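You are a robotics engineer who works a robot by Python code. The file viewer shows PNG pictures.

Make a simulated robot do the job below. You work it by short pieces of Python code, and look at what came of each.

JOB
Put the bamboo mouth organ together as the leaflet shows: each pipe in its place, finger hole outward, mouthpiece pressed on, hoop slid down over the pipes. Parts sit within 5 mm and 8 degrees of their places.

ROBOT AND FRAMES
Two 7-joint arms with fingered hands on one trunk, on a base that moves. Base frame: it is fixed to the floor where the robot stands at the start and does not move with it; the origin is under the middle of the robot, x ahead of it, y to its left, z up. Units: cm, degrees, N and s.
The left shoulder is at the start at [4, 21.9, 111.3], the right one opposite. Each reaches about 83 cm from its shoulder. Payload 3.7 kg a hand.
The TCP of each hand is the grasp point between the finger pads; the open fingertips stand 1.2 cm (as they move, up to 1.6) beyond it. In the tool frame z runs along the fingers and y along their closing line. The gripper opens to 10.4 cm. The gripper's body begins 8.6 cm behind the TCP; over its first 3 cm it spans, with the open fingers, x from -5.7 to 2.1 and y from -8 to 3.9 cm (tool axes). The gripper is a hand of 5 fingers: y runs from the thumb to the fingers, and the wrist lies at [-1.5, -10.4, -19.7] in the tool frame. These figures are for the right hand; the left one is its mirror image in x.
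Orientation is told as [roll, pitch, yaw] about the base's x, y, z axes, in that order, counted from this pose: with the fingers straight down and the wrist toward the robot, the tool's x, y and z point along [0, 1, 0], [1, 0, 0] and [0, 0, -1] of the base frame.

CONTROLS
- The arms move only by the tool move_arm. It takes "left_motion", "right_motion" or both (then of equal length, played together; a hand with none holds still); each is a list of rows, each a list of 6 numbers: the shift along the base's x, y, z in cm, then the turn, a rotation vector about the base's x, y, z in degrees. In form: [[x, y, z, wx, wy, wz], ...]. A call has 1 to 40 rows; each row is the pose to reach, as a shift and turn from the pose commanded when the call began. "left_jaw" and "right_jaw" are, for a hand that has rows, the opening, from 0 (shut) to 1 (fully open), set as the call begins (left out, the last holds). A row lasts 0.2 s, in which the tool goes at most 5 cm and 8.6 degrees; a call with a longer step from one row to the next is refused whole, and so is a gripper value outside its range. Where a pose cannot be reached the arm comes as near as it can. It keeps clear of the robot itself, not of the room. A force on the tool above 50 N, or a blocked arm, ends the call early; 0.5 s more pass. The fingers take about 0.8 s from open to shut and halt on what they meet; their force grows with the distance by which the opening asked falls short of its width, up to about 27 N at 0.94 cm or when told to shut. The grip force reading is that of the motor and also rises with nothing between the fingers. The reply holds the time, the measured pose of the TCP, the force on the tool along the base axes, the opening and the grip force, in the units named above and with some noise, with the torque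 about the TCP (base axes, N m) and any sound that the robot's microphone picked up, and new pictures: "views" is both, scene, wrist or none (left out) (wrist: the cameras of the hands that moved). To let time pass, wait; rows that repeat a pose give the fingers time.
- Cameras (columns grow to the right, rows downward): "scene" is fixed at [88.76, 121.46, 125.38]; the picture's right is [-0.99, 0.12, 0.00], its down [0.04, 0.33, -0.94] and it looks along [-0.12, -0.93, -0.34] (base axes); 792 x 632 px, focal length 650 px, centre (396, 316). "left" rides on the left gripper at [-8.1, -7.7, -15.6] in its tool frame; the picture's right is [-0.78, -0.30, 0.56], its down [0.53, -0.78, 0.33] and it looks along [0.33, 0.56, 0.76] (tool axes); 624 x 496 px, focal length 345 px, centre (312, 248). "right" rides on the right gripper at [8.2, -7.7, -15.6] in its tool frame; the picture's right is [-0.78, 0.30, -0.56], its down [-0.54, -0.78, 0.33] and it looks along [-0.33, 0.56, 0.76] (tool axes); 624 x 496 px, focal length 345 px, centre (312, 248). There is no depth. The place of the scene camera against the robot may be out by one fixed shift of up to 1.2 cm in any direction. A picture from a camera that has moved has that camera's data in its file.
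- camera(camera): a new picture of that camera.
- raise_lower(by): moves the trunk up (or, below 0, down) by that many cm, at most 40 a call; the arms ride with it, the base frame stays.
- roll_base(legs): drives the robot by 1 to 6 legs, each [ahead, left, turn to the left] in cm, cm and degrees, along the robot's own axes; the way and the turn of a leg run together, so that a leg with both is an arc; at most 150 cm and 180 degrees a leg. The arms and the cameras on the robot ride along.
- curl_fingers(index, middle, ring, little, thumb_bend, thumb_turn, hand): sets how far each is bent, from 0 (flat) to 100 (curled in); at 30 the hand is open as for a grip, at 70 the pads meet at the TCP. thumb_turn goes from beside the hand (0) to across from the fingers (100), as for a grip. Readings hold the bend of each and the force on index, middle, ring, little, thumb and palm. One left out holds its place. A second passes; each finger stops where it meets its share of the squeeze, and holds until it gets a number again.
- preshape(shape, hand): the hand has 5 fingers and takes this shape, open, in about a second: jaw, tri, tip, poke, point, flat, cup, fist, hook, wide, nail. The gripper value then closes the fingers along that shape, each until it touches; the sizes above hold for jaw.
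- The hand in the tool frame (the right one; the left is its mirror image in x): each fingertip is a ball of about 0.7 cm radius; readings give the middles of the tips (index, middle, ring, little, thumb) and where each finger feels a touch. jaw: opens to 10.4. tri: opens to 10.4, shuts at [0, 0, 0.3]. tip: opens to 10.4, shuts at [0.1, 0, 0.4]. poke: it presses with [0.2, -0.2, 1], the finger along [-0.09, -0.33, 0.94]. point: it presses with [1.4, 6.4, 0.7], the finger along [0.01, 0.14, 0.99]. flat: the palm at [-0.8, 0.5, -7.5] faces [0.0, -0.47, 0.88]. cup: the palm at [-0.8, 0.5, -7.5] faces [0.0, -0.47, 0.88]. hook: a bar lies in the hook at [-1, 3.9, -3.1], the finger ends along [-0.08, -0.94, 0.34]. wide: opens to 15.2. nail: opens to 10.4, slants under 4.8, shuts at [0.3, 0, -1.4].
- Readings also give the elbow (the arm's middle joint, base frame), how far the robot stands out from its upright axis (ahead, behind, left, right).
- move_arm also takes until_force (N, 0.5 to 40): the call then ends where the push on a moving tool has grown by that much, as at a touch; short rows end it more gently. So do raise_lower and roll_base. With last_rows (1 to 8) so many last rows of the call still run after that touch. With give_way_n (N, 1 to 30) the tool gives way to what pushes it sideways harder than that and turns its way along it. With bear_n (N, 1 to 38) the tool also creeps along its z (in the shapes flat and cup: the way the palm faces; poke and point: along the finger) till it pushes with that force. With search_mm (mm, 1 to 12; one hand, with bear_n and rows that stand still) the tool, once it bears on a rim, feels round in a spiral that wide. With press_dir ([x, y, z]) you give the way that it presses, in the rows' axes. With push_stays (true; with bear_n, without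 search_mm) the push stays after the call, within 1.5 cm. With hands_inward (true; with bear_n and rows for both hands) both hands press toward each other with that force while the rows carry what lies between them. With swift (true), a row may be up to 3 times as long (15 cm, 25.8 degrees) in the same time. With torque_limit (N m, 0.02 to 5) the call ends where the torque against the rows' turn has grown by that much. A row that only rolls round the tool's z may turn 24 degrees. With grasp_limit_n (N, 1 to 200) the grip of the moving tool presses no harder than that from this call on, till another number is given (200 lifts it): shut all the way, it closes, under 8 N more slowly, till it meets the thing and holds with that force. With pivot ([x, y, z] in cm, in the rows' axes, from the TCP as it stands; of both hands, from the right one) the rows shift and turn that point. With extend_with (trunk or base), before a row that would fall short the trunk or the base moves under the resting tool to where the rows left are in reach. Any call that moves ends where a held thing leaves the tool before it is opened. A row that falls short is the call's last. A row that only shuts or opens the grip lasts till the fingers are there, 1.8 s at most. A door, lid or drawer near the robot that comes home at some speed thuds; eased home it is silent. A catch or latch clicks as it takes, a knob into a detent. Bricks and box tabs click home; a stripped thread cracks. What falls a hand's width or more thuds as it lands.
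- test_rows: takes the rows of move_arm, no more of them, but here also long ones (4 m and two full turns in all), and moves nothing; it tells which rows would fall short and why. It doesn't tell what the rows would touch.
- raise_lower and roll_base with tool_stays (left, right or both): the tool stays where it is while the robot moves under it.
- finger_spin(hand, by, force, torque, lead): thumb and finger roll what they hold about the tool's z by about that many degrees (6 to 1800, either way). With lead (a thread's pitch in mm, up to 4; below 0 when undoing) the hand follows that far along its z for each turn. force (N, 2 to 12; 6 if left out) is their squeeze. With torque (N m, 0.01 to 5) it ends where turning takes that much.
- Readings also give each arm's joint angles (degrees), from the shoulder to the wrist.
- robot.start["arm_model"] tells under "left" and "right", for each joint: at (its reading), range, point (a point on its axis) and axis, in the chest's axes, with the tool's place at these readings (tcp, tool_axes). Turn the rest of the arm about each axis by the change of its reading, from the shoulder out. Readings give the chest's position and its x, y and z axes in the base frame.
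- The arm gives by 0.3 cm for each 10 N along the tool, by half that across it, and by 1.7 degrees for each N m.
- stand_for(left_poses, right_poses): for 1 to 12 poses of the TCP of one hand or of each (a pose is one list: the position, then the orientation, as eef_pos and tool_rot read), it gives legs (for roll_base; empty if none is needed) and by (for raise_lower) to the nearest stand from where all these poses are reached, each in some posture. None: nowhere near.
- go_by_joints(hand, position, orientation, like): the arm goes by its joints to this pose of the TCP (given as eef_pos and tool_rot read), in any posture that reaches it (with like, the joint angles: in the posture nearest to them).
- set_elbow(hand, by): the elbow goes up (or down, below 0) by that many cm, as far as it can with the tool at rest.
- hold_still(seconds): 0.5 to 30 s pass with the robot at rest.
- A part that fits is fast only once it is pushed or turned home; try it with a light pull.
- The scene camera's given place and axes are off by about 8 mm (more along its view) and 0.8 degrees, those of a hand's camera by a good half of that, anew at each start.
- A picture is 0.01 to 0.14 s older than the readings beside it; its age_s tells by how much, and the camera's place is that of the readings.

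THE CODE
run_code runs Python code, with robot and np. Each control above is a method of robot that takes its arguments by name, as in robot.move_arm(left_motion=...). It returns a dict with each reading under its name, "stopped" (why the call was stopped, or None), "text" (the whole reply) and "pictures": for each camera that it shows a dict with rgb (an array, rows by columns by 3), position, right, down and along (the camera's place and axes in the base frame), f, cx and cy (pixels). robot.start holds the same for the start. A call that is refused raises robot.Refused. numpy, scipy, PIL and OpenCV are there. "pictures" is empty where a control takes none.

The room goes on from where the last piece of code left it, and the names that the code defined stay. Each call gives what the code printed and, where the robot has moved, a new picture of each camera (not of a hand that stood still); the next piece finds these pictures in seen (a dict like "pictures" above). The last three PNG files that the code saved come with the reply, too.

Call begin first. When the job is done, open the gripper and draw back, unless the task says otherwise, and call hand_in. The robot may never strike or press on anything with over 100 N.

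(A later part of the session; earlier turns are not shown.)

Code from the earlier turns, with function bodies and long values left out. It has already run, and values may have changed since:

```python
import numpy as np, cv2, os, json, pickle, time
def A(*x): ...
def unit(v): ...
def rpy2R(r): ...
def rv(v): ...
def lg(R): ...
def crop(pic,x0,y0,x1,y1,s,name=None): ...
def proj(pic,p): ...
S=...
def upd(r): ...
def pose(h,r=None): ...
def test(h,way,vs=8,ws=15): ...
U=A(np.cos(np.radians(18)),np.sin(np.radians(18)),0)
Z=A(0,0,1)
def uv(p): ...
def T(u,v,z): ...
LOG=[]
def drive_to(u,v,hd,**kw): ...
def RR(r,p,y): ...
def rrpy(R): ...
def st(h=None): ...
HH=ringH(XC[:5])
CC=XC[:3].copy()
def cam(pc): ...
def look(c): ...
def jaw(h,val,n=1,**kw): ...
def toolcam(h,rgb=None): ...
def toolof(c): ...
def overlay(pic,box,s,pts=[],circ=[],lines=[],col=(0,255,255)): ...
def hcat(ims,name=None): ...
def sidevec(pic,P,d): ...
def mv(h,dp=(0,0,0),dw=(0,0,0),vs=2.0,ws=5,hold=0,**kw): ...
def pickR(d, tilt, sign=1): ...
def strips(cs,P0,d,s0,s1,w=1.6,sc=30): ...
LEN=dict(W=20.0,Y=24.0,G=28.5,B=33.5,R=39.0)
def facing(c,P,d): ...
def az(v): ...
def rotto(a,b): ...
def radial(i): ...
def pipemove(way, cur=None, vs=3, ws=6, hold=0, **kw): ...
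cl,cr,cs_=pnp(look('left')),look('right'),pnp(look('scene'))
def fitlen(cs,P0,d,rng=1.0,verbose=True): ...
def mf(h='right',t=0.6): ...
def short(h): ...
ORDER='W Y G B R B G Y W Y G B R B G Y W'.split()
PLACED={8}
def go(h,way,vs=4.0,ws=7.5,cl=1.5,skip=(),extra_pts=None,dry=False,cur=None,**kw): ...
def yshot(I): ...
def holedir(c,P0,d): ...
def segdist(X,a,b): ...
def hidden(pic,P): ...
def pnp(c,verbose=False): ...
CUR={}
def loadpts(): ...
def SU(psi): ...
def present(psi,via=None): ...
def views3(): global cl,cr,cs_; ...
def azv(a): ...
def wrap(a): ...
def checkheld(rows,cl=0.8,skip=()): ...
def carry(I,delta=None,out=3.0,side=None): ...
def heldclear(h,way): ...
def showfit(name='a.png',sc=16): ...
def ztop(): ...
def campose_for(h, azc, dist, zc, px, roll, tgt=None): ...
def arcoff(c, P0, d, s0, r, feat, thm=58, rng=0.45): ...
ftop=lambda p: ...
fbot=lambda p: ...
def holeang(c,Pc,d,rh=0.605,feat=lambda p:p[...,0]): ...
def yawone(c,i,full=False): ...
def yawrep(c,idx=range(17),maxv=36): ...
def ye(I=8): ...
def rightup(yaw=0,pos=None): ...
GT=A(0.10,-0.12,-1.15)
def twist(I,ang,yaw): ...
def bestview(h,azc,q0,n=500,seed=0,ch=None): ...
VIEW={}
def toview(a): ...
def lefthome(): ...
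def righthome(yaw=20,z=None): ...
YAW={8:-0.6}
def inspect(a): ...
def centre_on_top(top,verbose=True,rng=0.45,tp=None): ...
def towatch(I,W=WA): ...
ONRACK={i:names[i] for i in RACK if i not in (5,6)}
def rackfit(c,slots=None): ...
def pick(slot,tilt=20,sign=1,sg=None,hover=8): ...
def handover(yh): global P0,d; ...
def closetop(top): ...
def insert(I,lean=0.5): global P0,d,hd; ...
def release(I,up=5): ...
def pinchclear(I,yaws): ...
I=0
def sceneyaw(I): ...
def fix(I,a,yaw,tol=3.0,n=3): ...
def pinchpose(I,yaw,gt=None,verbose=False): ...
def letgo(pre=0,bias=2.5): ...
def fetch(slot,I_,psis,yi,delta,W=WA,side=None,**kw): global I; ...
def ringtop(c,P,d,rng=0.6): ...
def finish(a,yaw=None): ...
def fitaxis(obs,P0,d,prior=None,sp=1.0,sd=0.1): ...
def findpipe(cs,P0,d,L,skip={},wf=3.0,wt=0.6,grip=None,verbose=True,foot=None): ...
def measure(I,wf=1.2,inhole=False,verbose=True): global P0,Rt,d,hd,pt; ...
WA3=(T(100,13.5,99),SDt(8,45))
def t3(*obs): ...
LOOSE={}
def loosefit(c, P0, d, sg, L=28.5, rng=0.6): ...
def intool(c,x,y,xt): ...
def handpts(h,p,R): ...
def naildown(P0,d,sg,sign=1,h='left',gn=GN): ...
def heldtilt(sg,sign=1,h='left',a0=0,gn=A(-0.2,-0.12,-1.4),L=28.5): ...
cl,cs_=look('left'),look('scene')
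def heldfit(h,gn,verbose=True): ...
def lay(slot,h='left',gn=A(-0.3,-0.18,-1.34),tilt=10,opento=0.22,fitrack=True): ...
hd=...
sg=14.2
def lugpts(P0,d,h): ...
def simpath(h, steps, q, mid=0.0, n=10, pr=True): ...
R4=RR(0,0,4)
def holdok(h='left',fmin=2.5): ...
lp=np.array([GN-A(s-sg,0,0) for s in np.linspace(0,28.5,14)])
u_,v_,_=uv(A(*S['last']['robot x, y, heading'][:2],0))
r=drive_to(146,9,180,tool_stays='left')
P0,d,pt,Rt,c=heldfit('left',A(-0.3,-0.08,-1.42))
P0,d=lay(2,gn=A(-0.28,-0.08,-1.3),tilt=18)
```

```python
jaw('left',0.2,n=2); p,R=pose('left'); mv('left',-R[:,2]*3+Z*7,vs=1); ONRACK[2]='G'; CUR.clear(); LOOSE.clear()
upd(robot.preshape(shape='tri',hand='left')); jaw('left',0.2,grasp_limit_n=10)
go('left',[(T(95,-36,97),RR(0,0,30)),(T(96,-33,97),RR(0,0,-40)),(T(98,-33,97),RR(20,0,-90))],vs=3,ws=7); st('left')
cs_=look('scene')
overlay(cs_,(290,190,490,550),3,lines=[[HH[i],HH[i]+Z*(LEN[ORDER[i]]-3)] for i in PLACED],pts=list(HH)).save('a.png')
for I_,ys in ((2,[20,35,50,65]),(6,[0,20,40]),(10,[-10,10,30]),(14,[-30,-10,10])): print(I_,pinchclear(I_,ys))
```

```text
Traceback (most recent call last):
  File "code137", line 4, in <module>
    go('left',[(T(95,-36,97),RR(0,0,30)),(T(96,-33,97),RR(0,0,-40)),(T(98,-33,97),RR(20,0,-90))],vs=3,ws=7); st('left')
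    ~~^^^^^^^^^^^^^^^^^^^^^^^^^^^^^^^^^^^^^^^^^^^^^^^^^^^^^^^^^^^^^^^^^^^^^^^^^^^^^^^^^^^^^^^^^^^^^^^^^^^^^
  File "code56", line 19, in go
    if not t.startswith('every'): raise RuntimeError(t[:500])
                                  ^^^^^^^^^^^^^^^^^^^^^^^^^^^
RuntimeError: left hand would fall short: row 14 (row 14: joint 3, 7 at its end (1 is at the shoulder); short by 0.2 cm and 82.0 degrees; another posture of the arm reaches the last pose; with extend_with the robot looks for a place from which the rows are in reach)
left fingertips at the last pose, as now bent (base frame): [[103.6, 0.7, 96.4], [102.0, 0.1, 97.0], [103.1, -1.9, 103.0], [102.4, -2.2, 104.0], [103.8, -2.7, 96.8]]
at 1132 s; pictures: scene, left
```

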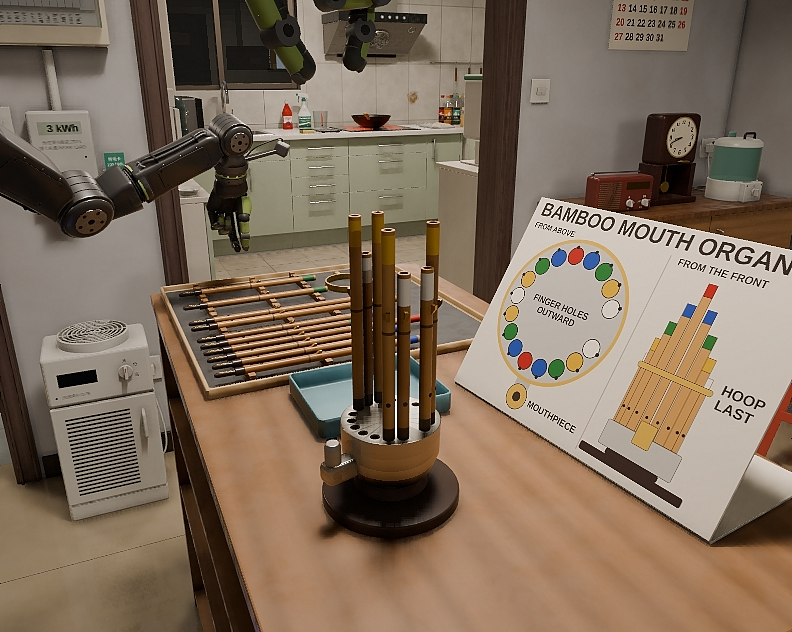

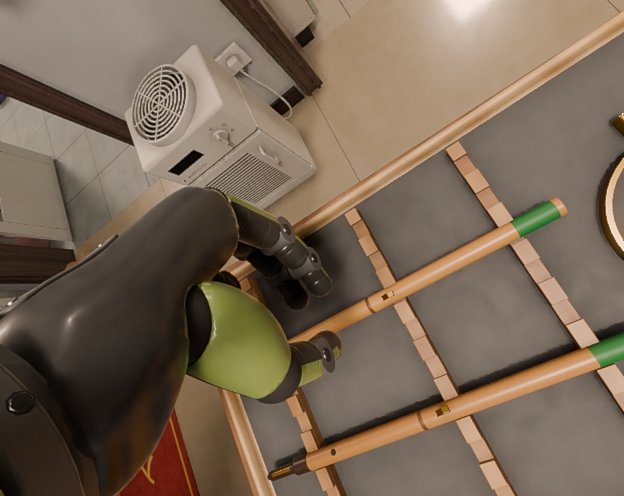

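```python
st('left'); last=None
for c in LOG:
    if c.get('cam')!='left' or 'st' not in c: continue
    s=c['st']
    if not 740<s['t']<935: continue
    p=A(s['left_eef_pos']); R=rpy2R(s['left_tool_rot']) if True else None
    if last is not None and np.linalg.norm(p-last)<4: continue
    last=p; print(round(s['t']),uv(p).round(),rrpy(R).round(),np.round(s['left_joint angles']).astype(int),'| R',uv(A(s['right_eef_pos'])).round(),rrpy(rpy2R(s['right_tool_rot'])).round(),np.round(s['right_joint angles']).astype(int))
```

```text
left uv [ 96.54 -42.39  92.85] rpy [-0.4 17.7 92.9] F [0.2 0.5 0.7] op 2.26 q [  38   40   -4   74   16 -110   78] elb [125. -33. 105.]
756 [102.  10. 104.] [  90.   -0. -170.] [  37   15  -26   78  120  -95 -164] | R [101.  13. 116.] [  0.  -0. 103.] [108  33 -94  88 133 -71 -50]
765 [100.  15.  99.] [ 45.   0. -75.] [ 29   1 -49 118   3 -82 -34] | R [ 92.  37. 115.] [ 1.  2. -6.] [ 133   53 -124  101   87  -64   54]
792 [ 99. -44.  87.] [ -0.  20. -89.] [  47   51  -29   50   71  -95 -104] | R [ 98.  50. 118.] [-0. -0. 20.] [ 132   78 -113   95  102  -70   -3]
810 [101.  13. 104.] [ 90.  -0. -90.] [  -5   -1  -34  126    7  -33 -100] | R [101.  13. 121.] [  0.   0. -11.] [ 136   21 -108  107   94  -80   94]
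820 [107.  13. 104.] [ 90.  -0. -90.] [ -14   -1  -38  133    1  -32 -100] | R [100.  13. 116.] [  0.   0. -11.] [ 132   20 -112  112   87  -76  100]
829 [100.  15.  99.] [ 45.   0. -75.] [ 47  13 -67 117  11 -80 -11] | R [101.  39. 115.] [ 0. -2. 65.] [ 127   71 -114   97  128  -69  -42]
858 [ 99. -47.  87.] [  0.  20. -90.] [  58   53  -48   38   83  -90 -112] | R [ 98.  50. 118.] [-0.  0. 20.] [ 123   79 -103   95  100  -72   -3]
876 [101.  13. 104.] [  90.   -0. -135.] [  15   14  -21  109   93  -59 -148] | R [101.  13. 121.] [ 0. -0. 79.] [115  36 -91  96 122 -66 -18]
884 [105.   9. 104.] [  90.   -0. -135.] [   7   20  -16  117   98  -60 -149] | R [101.  13. 116.] [ 0. -0. 79.] [110  39 -95 100 119 -59 -19]
890 [100.  14.  99.] [ 45.   0. -82.] [ 23   1 -41 120  10 -80 -48] | R [101.  27. 115.] [-0. -0. 96.] [106  53 -91  94 130 -79 -55]
907 [91. 23. 96.] [-22. -13. -44.] [ 49   0 -43  71  56 -58   0] | R [ 98.  50. 117.] [ 0. -0. 20.] [115  80 -93  96  98 -74  -2]
at 1132 s; pictures: none, as the robot has not moved
```

```python
go('left',[(T(95,-38,96),RR(0,20,30)),(T(96,-36,96),RR(0,20,-40)),(T(98,-34,96),RR(0,20,-90))],vs=3,ws=7); st('left')
cs_=look('scene')
overlay(cs_,(290,190,490,550),3,lines=[[HH[i],HH[i]+Z*(LEN[ORDER[i]]-3)] for i in PLACED],pts=list(HH)).save('a.png')
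for I_,ys in ((2,[20,35,50,65]),(6,[0,20,40]),(10,[-10,10,30]),(14,[-30,-10,10])): print(I_,pinchclear(I_,ys))
```

```text
Traceback (most recent call last):
  File "code139", line 2, in <module>
    go('left',[(T(95,-38,96),RR(0,20,30)),(T(96,-36,96),RR(0,20,-40)),(T(98,-34,96),RR(0,20,-90))],vs=3,ws=7); st('left')
    ~~^^^^^^^^^^^^^^^^^^^^^^^^^^^^^^^^^^^^^^^^^^^^^^^^^^^^^^^^^^^^^^^^^^^^^^^^^^^^^^^^^^^^^^^^^^^^^^^^^^^^^^^
  File "code56", line 19, in go
    if not t.startswith('every'): raise RuntimeError(t[:500])
                                  ^^^^^^^^^^^^^^^^^^^^^^^^^^^
RuntimeError: left hand would fall short: row 14 (row 14: joint 7 at its end (1 is at the shoulder); short by 0.2 cm and 35.0 degrees; another posture of the arm reaches the last pose; with extend_with the robot looks for a place from which the rows are in reach)
left fingertips at the last pose, as now bent (base frame): [[104.1, -0.4, 95.2], [102.4, -1.0, 95.2], [100.9, -1.7, 101.4], [99.8, -1.9, 102.1], [104.2, -3.6, 96.4]]
at 1132 s; pictures: scene
```

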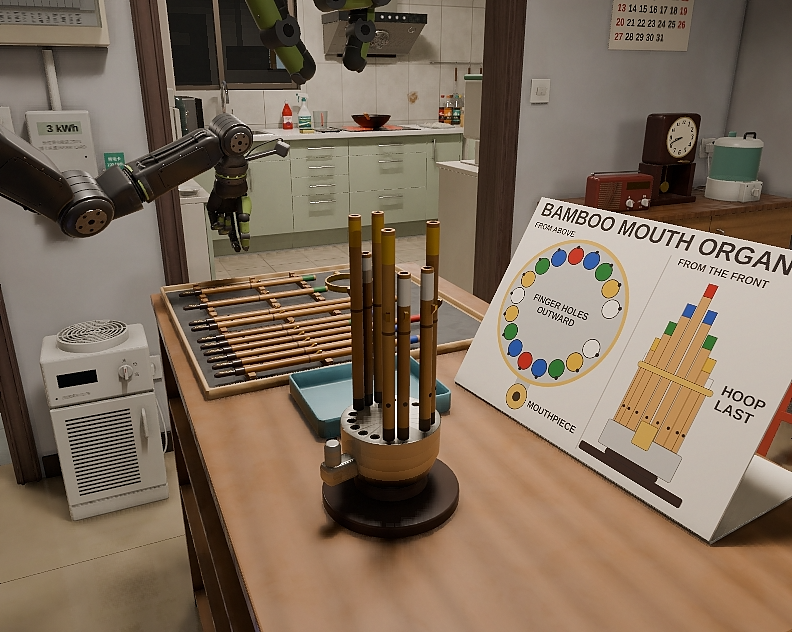

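```python
go('left',[(T(95,-38,97),RR(0,15,45)),(T(95,-36,97),RR(0,15,0))],vs=3,ws=7); st('left')
print(test('left',[(T(96,-35,96),RR(0,20,-45)),(T(98,-34,96),RR(0,20,-90))]))
```

```text
left uv [ 94.86 -36.06  97.01] rpy [-0.2 15.2 -0.1] F [-1.1  0.1 -1. ] op 1.95 q [ 39  49 -11  82  50 -93   1] elb [127. -36. 108.]
every row is in reach
left fingertips at the last pose, as now bent (base frame): [[104.2, -0.3, 95.0], [102.5, -0.8, 95.0], [101.0, -1.6, 101.4], [100.0, -1.8, 102.1], [104.3, -3.6, 96.3]]
at 1136 s; pictures: scene, left
```

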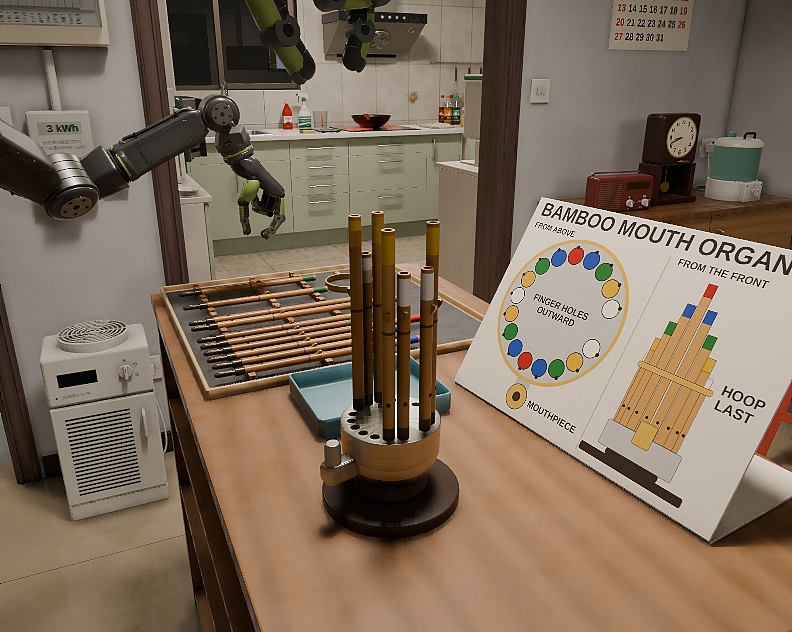

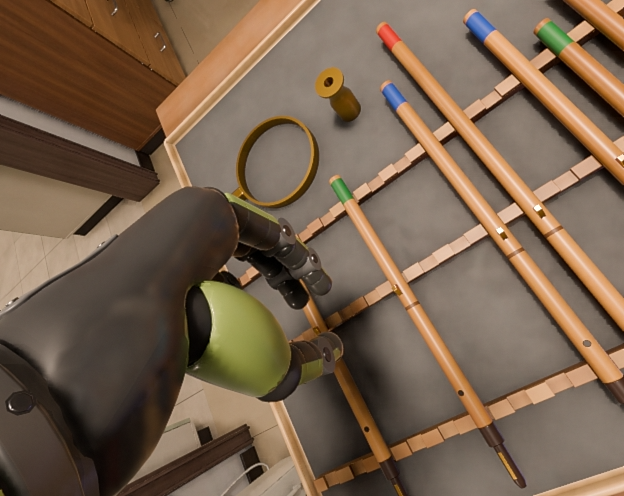

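```python
go('left',[(T(96,-35,96),RR(0,20,-45)),(T(98,-34,96),RR(0,20,-90))],vs=3,ws=7); st('left')
cs_=look('scene')
overlay(cs_,(290,190,490,550),3,lines=[[HH[i],HH[i]+Z*(LEN[ORDER[i]]-3)] for i in PLACED],pts=list(HH)).save('a.png')
for I_,ys in ((2,[20,35,50,65]),(6,[0,20,40]),(10,[-10,10,30]),(14,[-30,-10,10])): print(I_,pinchclear(I_,ys))
righthome(); st('right')
```

```text
left uv [ 98.16 -34.    95.98] rpy [  0.1  19.9 -89.8] F [-0.4 -0.2  0. ] op 1.95 q [  49   51  -27   73   74 -105  -82] elb [125. -37. 111.]
2 [(20, 2.3), (35, 2.5), (50, 2.6), (65, 2.5)]
6 [(0, 2.3), (20, 2.2), (40, 2.2)]
10 [(-10, 2.1), (10, 2.2), (30, 2.3)]
14 [(-30, 2.6), (-10, 2.5), (10, 2.3)]
right uv [ 97.79  50.26 126.34] rpy [-0.3 -0.1 20. ] F [ 0.4  0.  -0.5] op 2.17 q [124  70 -90  84 101 -86  -3] elb [131.  60. 130.]
at 1141 s; pictures: scene, right, left, a.png
```

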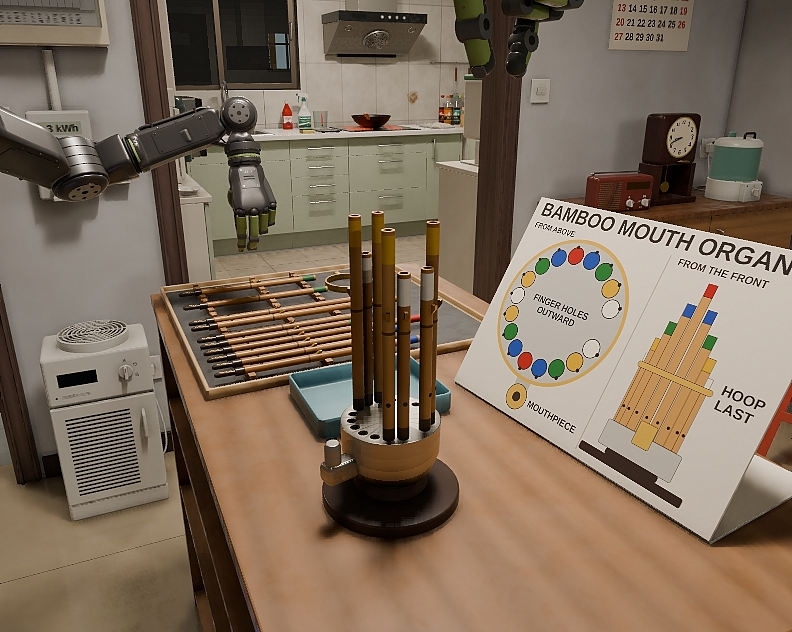

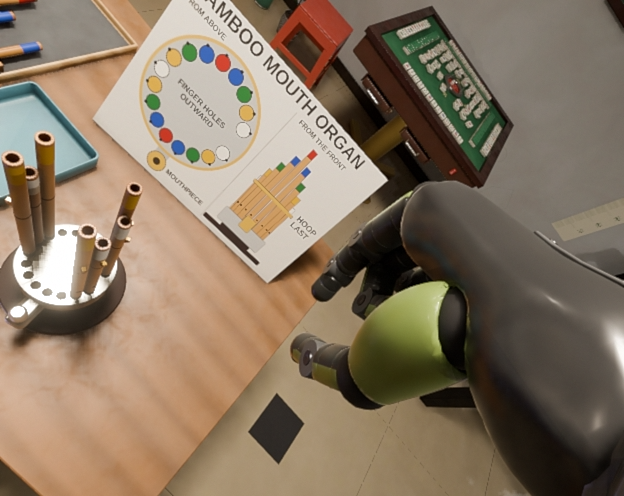

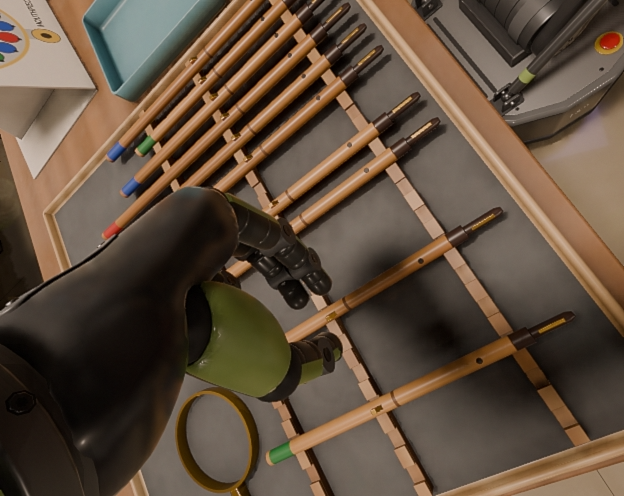

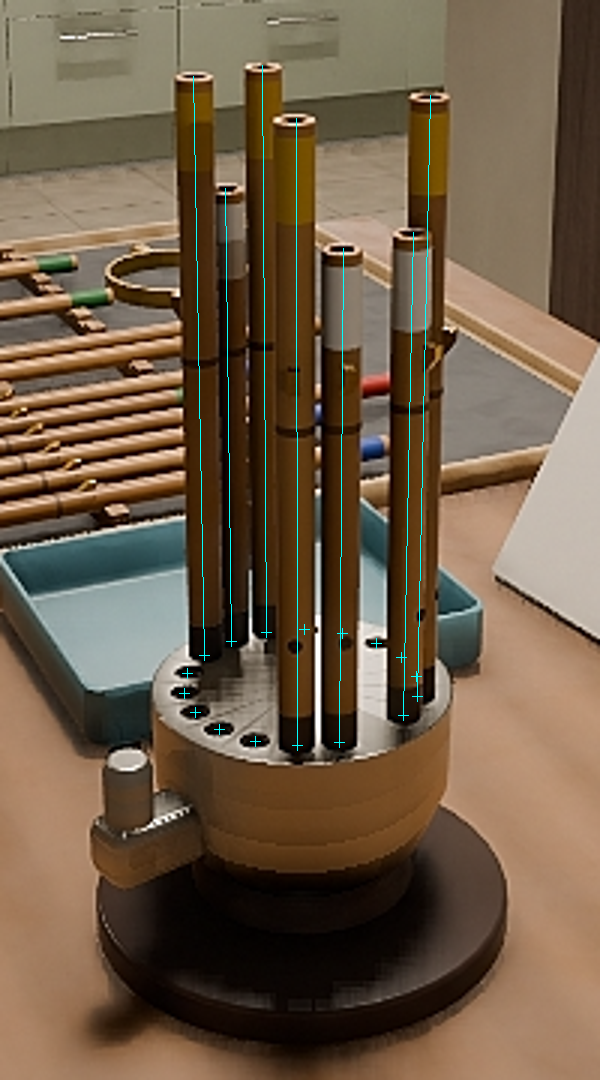

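```python
fetch(5,6,[-35,-45,-25],55,15,W=WA3)
```

```text
pinch clearance [(40, 2.2), (55, 2.2), (70, 2.2)]
pick off [-0.08 -0.43  2.8 ] dz 0.16 own 0.07 n 7/9
pick off [-0.08  0.15  0.87] dz 0.09 own 0.06 n 6/9
left op 0.77 gf 8.7 ff [4.7, 4.6, 7.2] [[-0.87, 1.1, 0.43], [0.88, 1.13, 0.44], [-0.07, -1.08, 0.27]]
left uv [101.26  12.8  105.4 ] rpy [  89.8   -0.1 -125.2] F [-0.4  0.   0.3] op 0.76 q [  12   15  -22  118   79  -50 -136] elb [134. -20.  93.]
fit left 7/8 right 8/8 scene 17/17 tip [100.76  13.16  92.79] tilt [ 0.1 -0.6]
top in tool [-0.41  0.1   4.84] seen [-0.44  0.08  4.84] 0.91 True
pinch [ 0.1  -0.12 -1.15] -> [ 0.1  -0.12 -1.15] op 0.01 gf 3.2 ff [0.1, 0.1] [[0.26, 0.51, 0.34], [0.0, -0.72, 0.26]]
pinch [ 0.1  -0.12 -1.15] -> [ 0.1  -0.12 -1.15] op 0.00 gf 4.0 ff [0.1, 0.0] [[0.18, 0.61, 0.41], [0.02, -0.52, 0.33]]
pinch [ 0.1  -0.12 -1.15] -> [ 0.1  -0.12 -1.15] op 0.00 gf 2.8 ff [0.1, 0.0] [[0.15, 0.23, 0.36], [0.01, -0.83, 0.44]]
pinch [ 0.1  -0.12 -1.15] -> [ 0.1  -0.12 -1.15] op 0.01 gf 6.1 ff [0.1, 0.0] [[0.13, 0.34, 0.42], [0.02, -0.68, 0.29]]
Traceback (most recent call last):
  File "code142", line 2, in <module>
    fetch(5,6,[-35,-45,-25],55,15,W=WA3)
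    ~~~~~^^^^^^^^^^^^^^^^^^^^^^^^^^^^^^^
  File "code85", line 14, in fetch
    handover(yi-D); letgo(); carry(I,delta=D,side=side); towatch(I,W)
    ~~~~~~~~^^^^^^
  File "code80", line 15, in handover
    closetop(top)
    ~~~~~~~~^^^^^
  File "code80", line 27, in closetop
    raise RuntimeError('right grip')
RuntimeError: right grip
at 1177 s; pictures: scene, right, left
```

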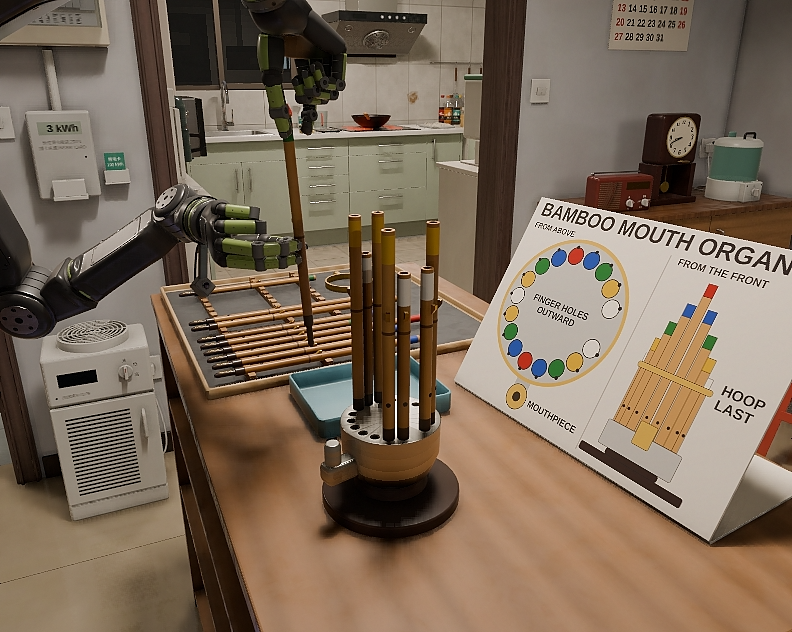

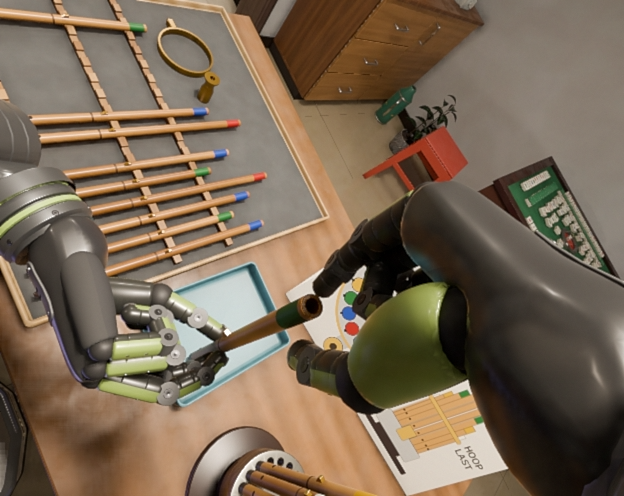

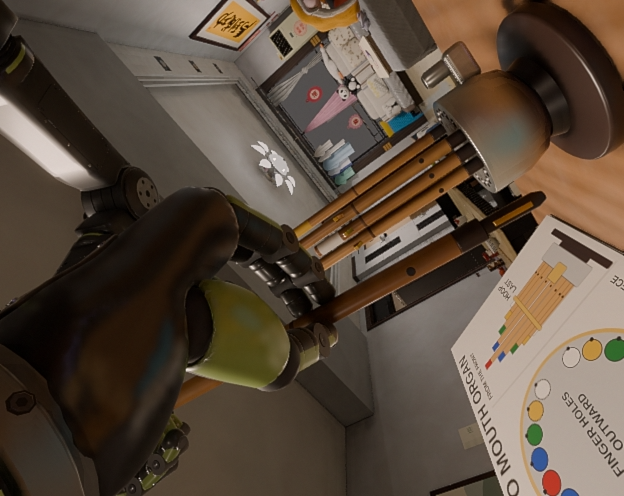

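```python
print(short('left'),S['last'].get('left_touch')); st()
rs=[c for c in LOG if c.get('cam')=='right' and c['st']['t']>1155]
print([(c['st']['t'],uv(A(c['st']['right_eef_pos'])).round(2)) for c in rs])
ims=[]
for c in rs[:6]:
    cc=cam(c); pt,Rt=toolof(cc); ims.append(overlay(cc,(260,250,380,370),2.2,circ=[(pt+Rt@GT,0.6)]))
hcat(ims,'a.png')
```

```text
op 0.78 gf 8.6 ff [4.3, 3.3, 7.3] [[-0.86, 1.07, 0.39], [0.93, 1.05, 0.39], [-0.02, -1.12, 0.28]] [[-0.95, 0.59, 0.5], [0.87, 0.63, 0.54], None, None, [-0.03, -0.68, 0.4]]
left uv [101.23  12.79 105.33] rpy [  89.6   -0.  -125.3] F [-0.2 -0.3 -0.5] op 0.78 q [  12   14  -22  118   79  -50 -136] elb [134. -20.  93.]
right uv [100.5   13.26 119.77] rpy [ 0.3  0.1 38.3] F [0.2 0.4 0.3] op 2.69 q [117  36 -91 108  94 -67  38] elb [118.  48. 135.]
[(1160.4, array([101.18,  12.7 , 125.98])), (1160.4, array([101.18,  12.7 , 125.98])), (1160.4, array([101.18,  12.7 , 125.98])), (1163.3, array([100.48,  13.27, 119.74])), (1165.2, array([100.5 ,  13.26, 119.77])), (1166.6, array([100.5 ,  13.26, 119.77])), (1168.3, array([100.5 ,  13.26, 119.77])), (1169.7, array([100.5 ,  13.26, 119.77])), (1171.6, array([100.5 ,  13.26, 119.77])), (1173.0, array([100.5 ,  13.26, 119.77])), (1175.1, array([100.5 ,  13.26, 119.77]))]
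at 1177 s; pictures: a.png
```

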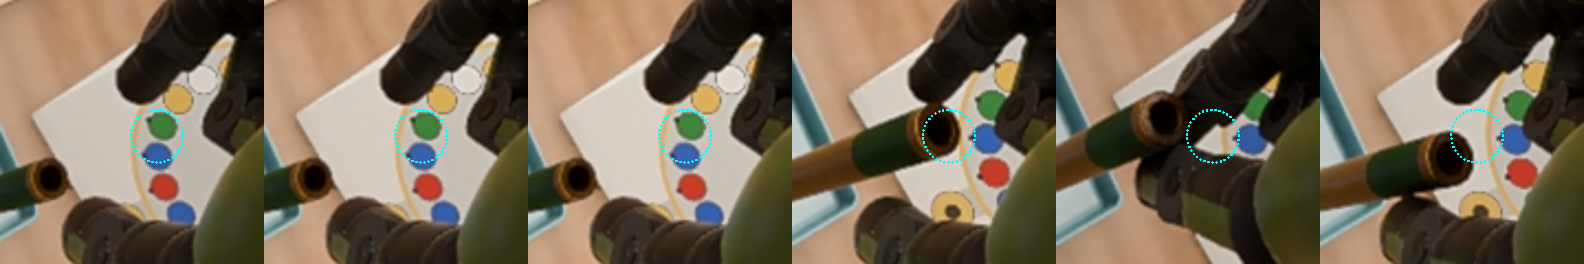

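```python
def seetop(tp,rng):
    c=look('right'); pt,Rt=toolof(c); pp,q=ringtop(toolcam('right',c['rgb']),tp,A(0,0,1.),rng=rng)
    return pp,Rt,(q>0.7 and np.abs(pp-tp).max()<rng-0.05),q
def closetop(top=None,n=3):
    G2=GT+A(0.03,0.03,0)
    for k in range(n):
        for j in range(5):
            pp,Rt,ok,q=seetop(GT,0.9 if j==0 else 0.6); e=(pp-G2)*A(1,1,0)
            if not ok: raise RuntimeError('top not seen %s %.2f'%(pp,q))
            if np.linalg.norm(e)<0.08: break
            mv('right',Rt@e,hold=2)
        else:
            if np.linalg.norm(e)>0.15: raise RuntimeError('no centring')
        jaw('right',0,n=3,grasp_limit_n=6); f=S['last']['right_finger forces']; t=S['last']['right_fingertips']
        p2,Rt,ok,q=seetop(GT,0.5); print('pinch',pp,'->',p2,round(q,2),short('right'))
        if min(f[0],f[4])>4 and t[0][1]-t[4][1]>2.0 and -0.04<p2[0]<0.3 and ok: return
        jaw('right',0.26,n=2)
    raise RuntimeError('right grip')
mv('right',Z*5.5,vs=1.5,hold=1)
L=CUR['L']; sg=CUR['sg']; sk=dict(scene=[(sg-3,sg+3)],right=[(0,sg+4)],left=[(sg-1.5,99)])
cs=views3(); pl,Rl=toolof(cl); gp=pl+Rl@A(0,0,0.45); dd=unit(Rl[:,0]+U*0.06)
P0,d=findpipe(cs,gp-sg*dd,dd,L,sk,wf=1.5,wt=2.0,grip=(sg,gp,0.2)); P0=fitlen([cl,cs_],P0,d)
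print('d in left tool',(Rl.T@d).round(3),'grip',(Rl.T@(P0+sg*d-pl)).round(2),short('left'))
hcat(strips([cl,cs_,cr],P0,d,-2,L+1,2.0,500/(L+3)),'a.png')
```

```text
fit left 7/8 right 9/9 scene 17/17 tip [100.04  13.93  92.79] tilt [ 3.  -3.5]
len [('left', -0.14, 41), ('scene', 0.01, 21)]
d in left tool [ 1.   -0.02 -0.08] grip [-0.1  -0.15  0.76] op 0.86 gf 9.1 ff [4.0, 3.4, 7.2] [[-0.86, 1.07, 0.39], [0.93, 1.05, 0.39], [-0.02, -1.12, 0.28]]
at 1178 s; pictures: scene, right, a.png
```

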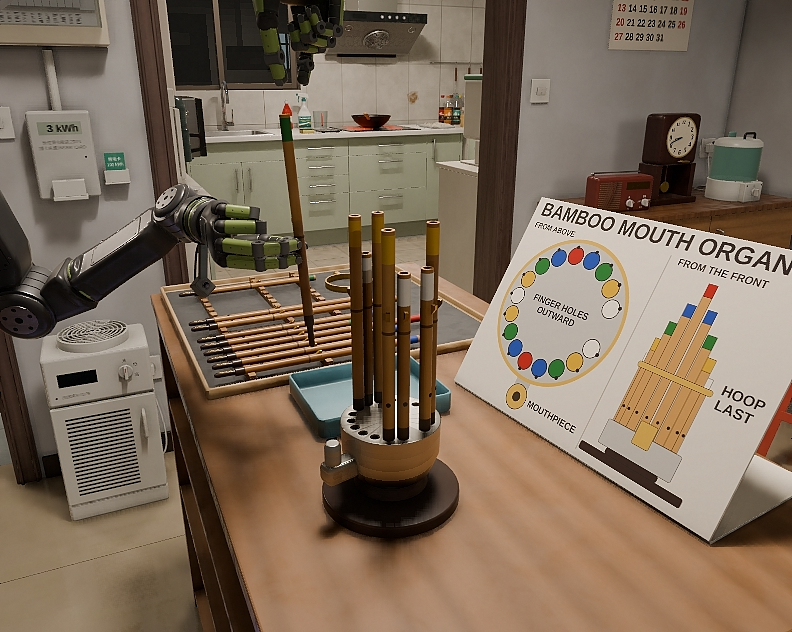

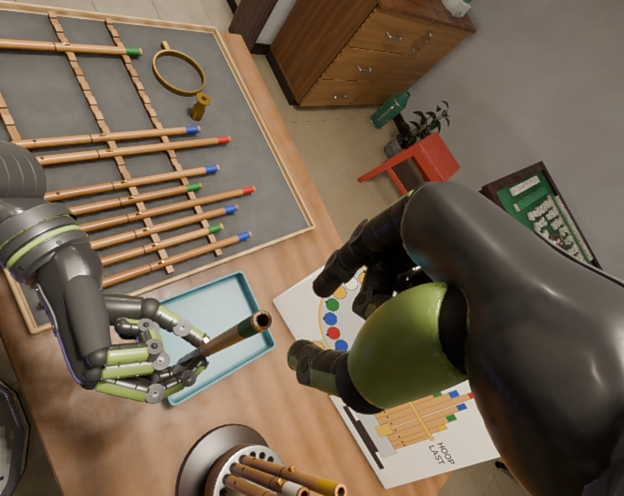

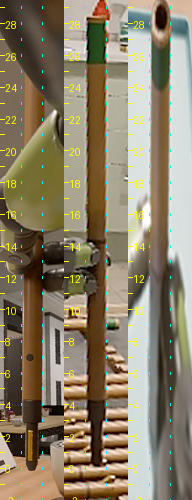

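```python
top=P0+L*d; pt,Rt=toolof(cr); Rn=rv(rotto(-Rt[:,2],d))@Rt
pr,Rr=pose('right'); off=pr-pt
mv('right',top-Rn@GT+d*3.2-pt,dw=lg(Rn@Rt.T),vs=1,ws=1.5,hold=2)
pp,Rt,ok,q=seetop(GT+A(0,0,3.2),0.8); print(pp,ok,q); assert ok
mv('right',Rt@((pp-GT)*A(1,1,0)),hold=1)
r=mv('right',Rt@A(0,0,3.2),vs=0.6,until_force=3,hold=1); assert not r['stopped']
closetop(); print(short('left'))
```

```text
[ 0.02 -0.36  2.05] True 0.899976909160614
pinch [ 0.11 -0.04 -1.15] -> [ 0.29 -0.31 -1.15] 0.87 op 0.87 gf 5.6 ff [5.4, 5.1] [[0.1, 1.01, 0.35], [-0.06, -1.31, 0.25]]
op 0.64 gf 9.0 ff [3.4, 3.8, 7.1] [[-0.86, 1.07, 0.39], [0.93, 1.05, 0.39], [-0.08, -1.13, 0.27]]
at 1184 s; pictures: scene, right
```

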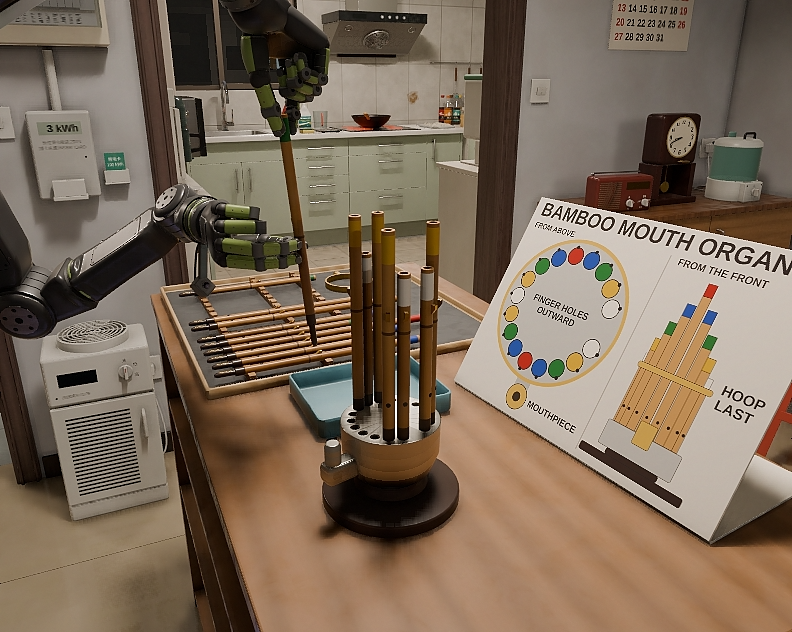

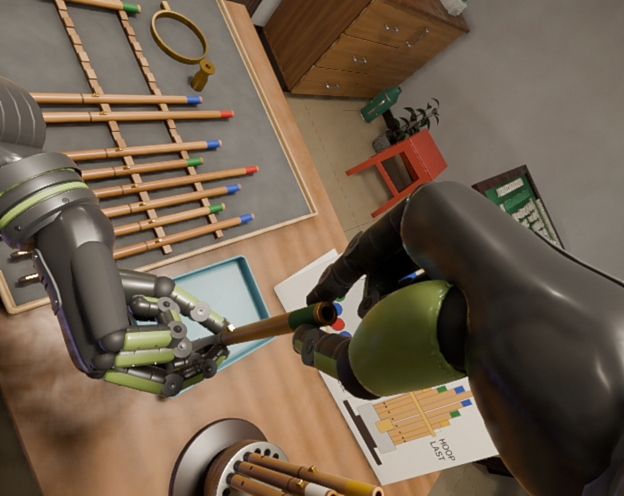

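```python
for k in range(2):
    mf('right',1.5); print(short('right'),S['last'].get('right_touch'),seetop(GT,0.6)[0],'|',short('left'),S['last'].get('left_touch'))
```

```text
op 0.87 gf 6.1 ff [5.3, 5.2] [[0.1, 1.01, 0.35], [-0.06, -1.31, 0.25]] [[0.09, 0.41, 0.38], None, None, None, [0.1, -0.65, 0.24]] [ 0.29 -0.31 -1.15] | op 0.64 gf 9.1 ff [3.4, 3.9, 6.9] [[-0.86, 1.07, 0.39], [0.93, 1.05, 0.39], [-0.08, -1.13, 0.27]] [[-0.81, 0.47, 0.59], [0.87, 0.66, 0.55], None, None, [-0.02, -0.6, 0.52]]
op 0.87 gf 5.6 ff [5.3, 5.2] [[0.1, 1.01, 0.35], [-0.06, -1.31, 0.25]] [[0.07, 0.51, 0.43], None, None, None, [0.08, -0.77, 0.23]] [ 0.29 -0.31 -1.15] | op 0.64 gf 8.9 ff [3.4, 3.7, 6.9] [[-0.86, 1.07, 0.39], [0.93, 1.05, 0.39], [-0.08, -1.13, 0.27]] [[-0.79, 0.51, 0.68], [0.9, 0.68, 0.49], None, None, [-0.02, -0.59, 0.46]]
at 1187 s; pictures: scene
```

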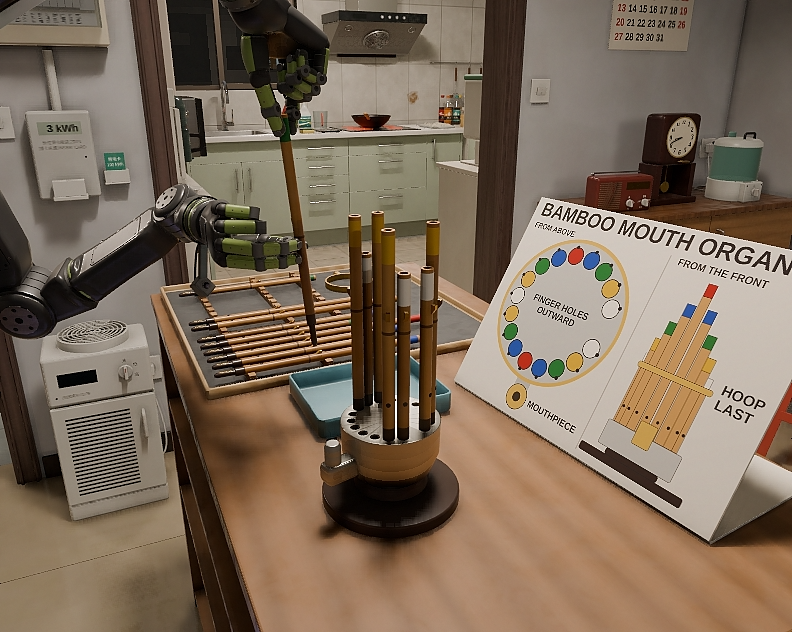

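```python
letgo(); carry(I,delta=15); towatch(I,WA3)
```

```text
hole az 108.8 view -12 q 0.58 s 6.97 n 7
fit left 9/10 right 16/16 scene 19/19 tip [100.96  14.31  92.75] tilt [ 1.9 -3. ]
 hole az 111.7 view -12 q 0.57 s 6.98 n 9
top in tool [ 0.14 -0.1  -1.24]
turn 36 arc 44
right uv [103.12  28.59 119.7 ] rpy [-1.  -0.7 74.3] F [-0.5 -0.1  0.5] op 0.91 q [108  60 -81 103 121 -77 -27] elb [125.  58. 129.]
op 0.91 gf 6.1 ff [5.4, 5.3] [[0.21, 1.07, 0.38], [0.1, -1.36, 0.32]]
fit left 15/15 right 15/18 scene 19/19 tip [103.39  28.5   92.37] tilt [0.2 0.2]
   vs model [ 0.08 -0.16  0.02] tip-hole [ 3.03 -0.05  0.87]
at 1198 s; pictures: scene, right, left, a.png
```

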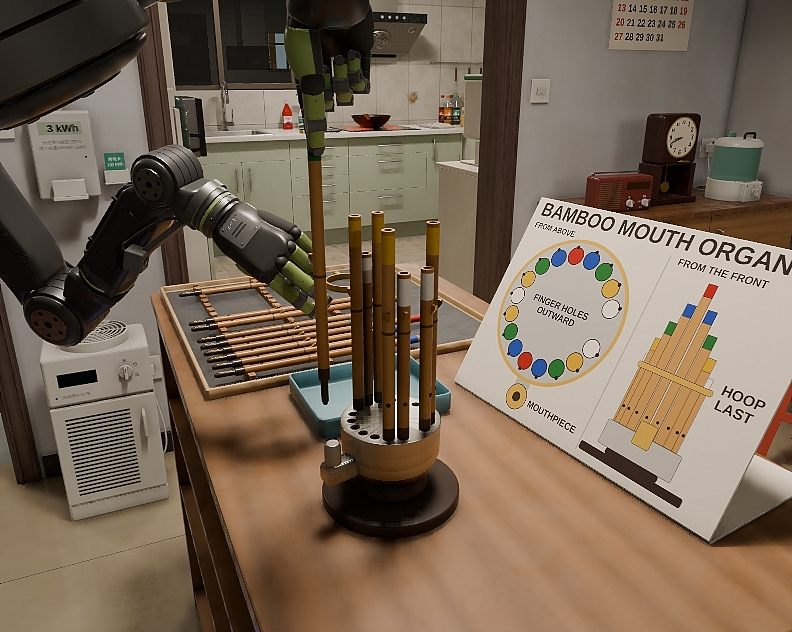

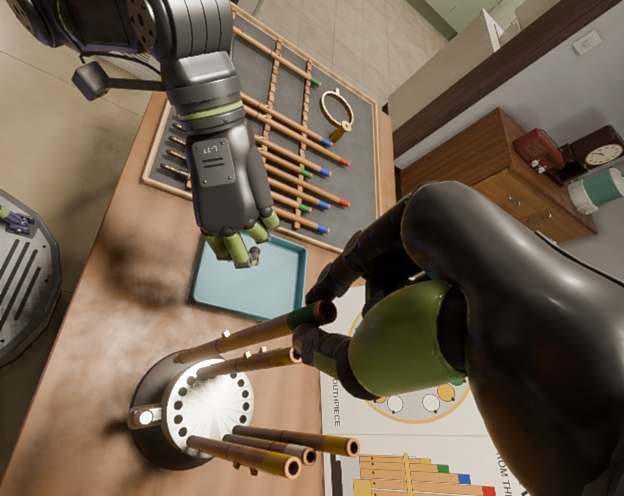

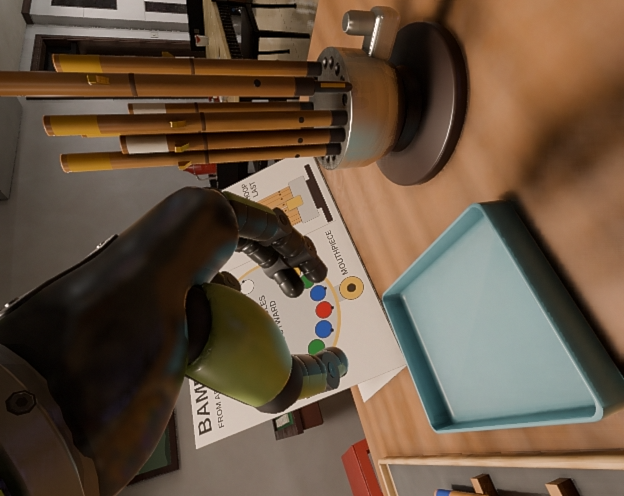

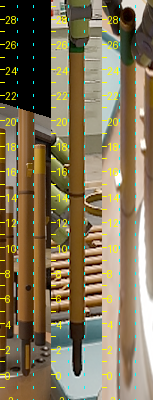

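```python
finish(145)
```

```text
fit left 6/17 right 2/15 scene 19/19 tip [101.04  29.76  92.06] tilt [0.4 1.3]
   vs model [ 0.1  -0.41  0.03] tip-hole [ 0.39 -0.42  0.56]
fit left 14/17 right 6/14 scene 17/19 tip [100.87  30.36  92.16] tilt [0.6 0.2]
   vs model [-0.17 -0.02 -0.04] tip-hole [-0.11 -0.04  0.59]
fit left 12/17 right 7/12 scene 19/19 tip [100.91  30.22  92.09] tilt [0.3 0.6]
   vs model [ 0.06 -0.22  0.01] tip-hole [ 0.01 -0.13  0.57]
Traceback (most recent call last):
  File "code148", line 2, in <module>
    finish(145)
    ~~~~~~^^^^^
  File "code88", line 15, in finish
    insert(I); yi=rrpy(pose('right')[1])[2]; release(I)
    ~~~~~~^^^
  File "code81", line 16, in insert
    else: raise RuntimeError('no convergence')
          ^^^^^^^^^^^^^^^^^^^^^^^^^^^^^^^^^^^^
RuntimeError: no convergence
at 1202 s; pictures: scene, right
```

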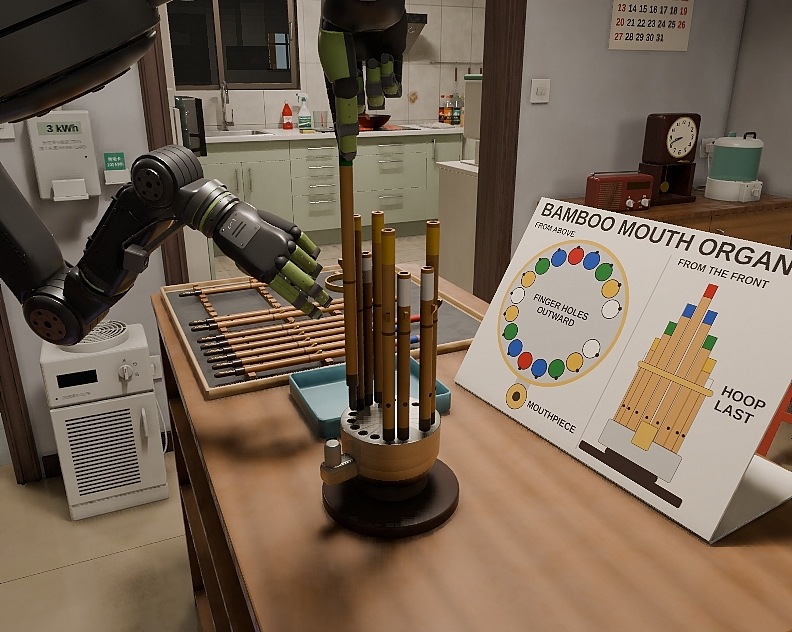

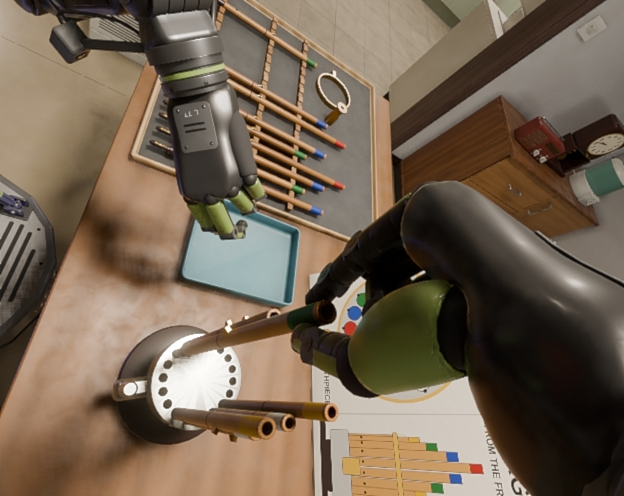

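```python
for k in range(2): measure(I,wf=0.4)
print([round(az(facing(c,P0,d))) for c in (cl,cs_,cr)])
def footshot(cs,I,r=2.2,sc=90):
    ims=[]
    for c in cs:
        q=proj(c,HH[I]+Z*1); px=r*c['f']/((HH[I]-c['position'])@c['along']); s=r*sc*2/(2*px)
        n=sidevec(c,P0,d)
        ims.append(overlay(c,(q[0]-px,q[1]-px,q[0]+px,q[1]+px),s,pts=[HH[I]],lines=[[P0+n*t,P0+3*d+n*t] for t in (-0.37,0.37)]+[[P0+3*d+n*t,P0+6*d+n*t] for t in (-0.6,0.6)]))
    return ims
hcat(footshot([cl,cs_,cr],I),'a.png'); hcat(strips([cl,cs_,cr],P0,d,-2,L+1,2.0,24),'b.png')
```

```text
fit left 8/17 right 7/18 scene 19/19 tip [100.93  30.42  92.1 ] tilt [0.5 0.3]
   vs model [-0.25 -0.   -0.05] tip-hole [-0.09  0.05  0.53]
fit left 6/15 right 8/17 scene 19/19 tip [100.91  30.42  92.05] tilt [0.6 0.3]
   vs model [-0.02 -0.   -0.  ] tip-hole [-0.11  0.04  0.53]
[127, -111, -155]
at 1202 s; pictures: a.png, b.png
```

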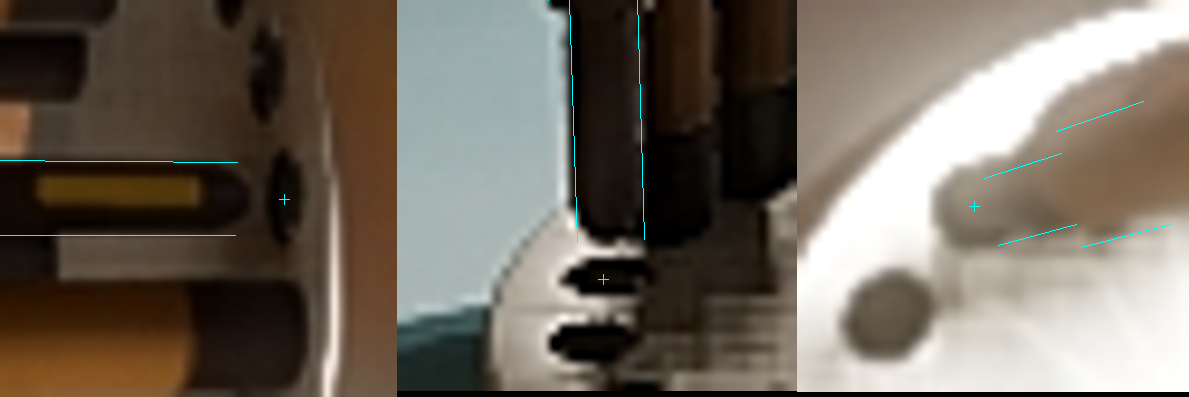

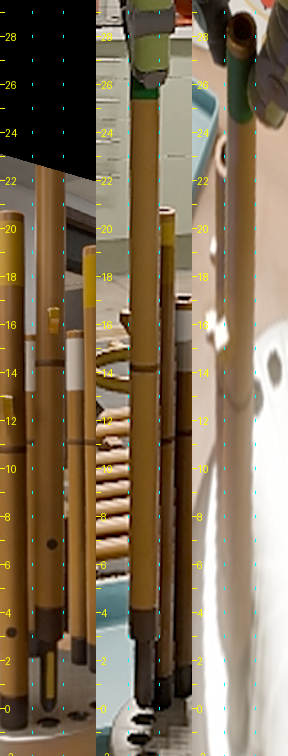

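```python
def insert1(I,lean=0.5):
    global P0,d,hd
    L=CUR['L']; nb=[j for j in (I-1,I+1) if j in PLACED]; rd_=radial(I)
    aw=unit(HH[I]-HH[nb[0]]) if len(nb)==1 else rd_
    dl=unit(Z+np.tan(np.radians(lean if nb else 0))*aw); side=aw*0.35 if len(nb)==1 else 0
    pipemove([(HH[I]+rd_*1.5+side+Z*0.7,dl,rd_)],cur=(pt,Rt),vs=0.7,ws=2,hold=1)
    measure(I,wf=0.6,verbose=len(nb)==2)
    tg=HH[I]+Z*0.55+(aw*0.04 if len(nb)==1 else 0)
    pipemove([(HH[I]+rd_*0.5+side*0.7+Z*0.6,dl,rd_),(tg,dl,rd_)],cur=(pt,Rt),vs=0.4,ws=1,hold=1)
    for k in range(4):
        measure(I,wf=0.4); e=(P0-tg)*A(1,1,0); et=(P0+L*d-tg-L*dl)*A(1,1,0)
        if np.linalg.norm(e)<0.12+0.015*k and np.linalg.norm(et)<0.2+0.03*k: return dl
        if np.linalg.norm(e)>0.6: raise RuntimeError('tip far off')
        g=1.0 if k==0 else 0.6
        pipemove([(tg+e*(1-g),unit(dl+(d-dl)*(1-g)),rd_)],cur=(pt,Rt),vs=0.4,ws=1,hold=1)
    raise RuntimeError('no convergence')
def insert2(I,dl):
    L=CUR['L']; rd_=radial(I)
    r=pipemove([(HH[I]-Z*0.6,dl,rd_),(HH[I]-Z*2.6,unit(dl+Z),rd_)],cur=(pt,Rt),vs=0.3,ws=1,until_force=2.5,hold=1)
    if r['stopped']: raise RuntimeError('blocked '+str(mf()))
    measure(I,wf=0.3,inhole=True)
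    if np.linalg.norm((P0-HH[I])[:2])>0.3 or abs(P0[2]-CC[2]+2.6)>0.3: raise RuntimeError('not in')
    top=P0+(L-1.5)*d; mv('right',(HH[I]-top)*A(1,1,0)+Z*(CC[2]-3.03-P0[2]),vs=0.15,hold=1); print('seat',mf())
def insert(I): insert2(I,insert1(I))
def finish2(a,yaw=None):
    yi=rrpy(pose('right')[1])[2]; release(I)
    if VIEW[a][0]=='left': righthome()
    else: lefthome()
    inspect(a); fix(I,a,yi if yaw is None else yaw); print({k:round(v,1) for k,v in sorted(YAW.items())})
def finish(a,yaw=None): insert(I); finish2(a,yaw)
insert2(I,unit(Z+0.008*unit(HH[6]-HH[7]))); finish2(145)
```

```text
fit left 10/16 right 9/15 scene 16/16 tip [100.87  30.28  88.78] tilt [0.5 0.3]
   vs model [0.02 0.08 0.06] tip-hole [-0.06 -0.1  -2.69]
seat [0.13 0.15 0.5 ]
  yaw left pipe 6: -5.6 (view 2 q 0.64 s 7.02) [-0.01 -0.01  0.06]
  yaw left pipe 7: -1.6 (view 29 q 0.60 s 7.05) [ 0.02 -0.01  0.01]
twist 6 3.8061979175576086 op 0.35 gf 4.0 ff [5.2, 5.2] [[0.11, 1.19, 0.52], [-0.02, -1.22, 0.34]]
  yaw left pipe 6: -3.2 (view 0 q 0.64 s 7.02) [-0.   -0.01  0.07]
  yaw left pipe 7: -1.6 (view 27 q 0.60 s 7.05) [ 0.02 -0.01  0.01]
twist 6 1.407797695123702 op 0.89 gf 4.0 ff [4.2, 4.2] [[0.17, 1.0, 0.44], [0.0, -1.34, 0.32]]
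  yaw left pipe 6: +0.3 (view 3 q 0.65 s 7.04) [0.01 0.  ]
  yaw left pipe 7: -1.2 (view 29 q 0.61 s 7.06) [ 0.03 -0.01  0.01]
{0: -2.2, 1: -1.0, 6: 0.3, 7: -1.2, 8: -1.5, 9: -1.2, 15: 1.1, 16: -2.3}
at 1249 s; pictures: scene, right, left
```

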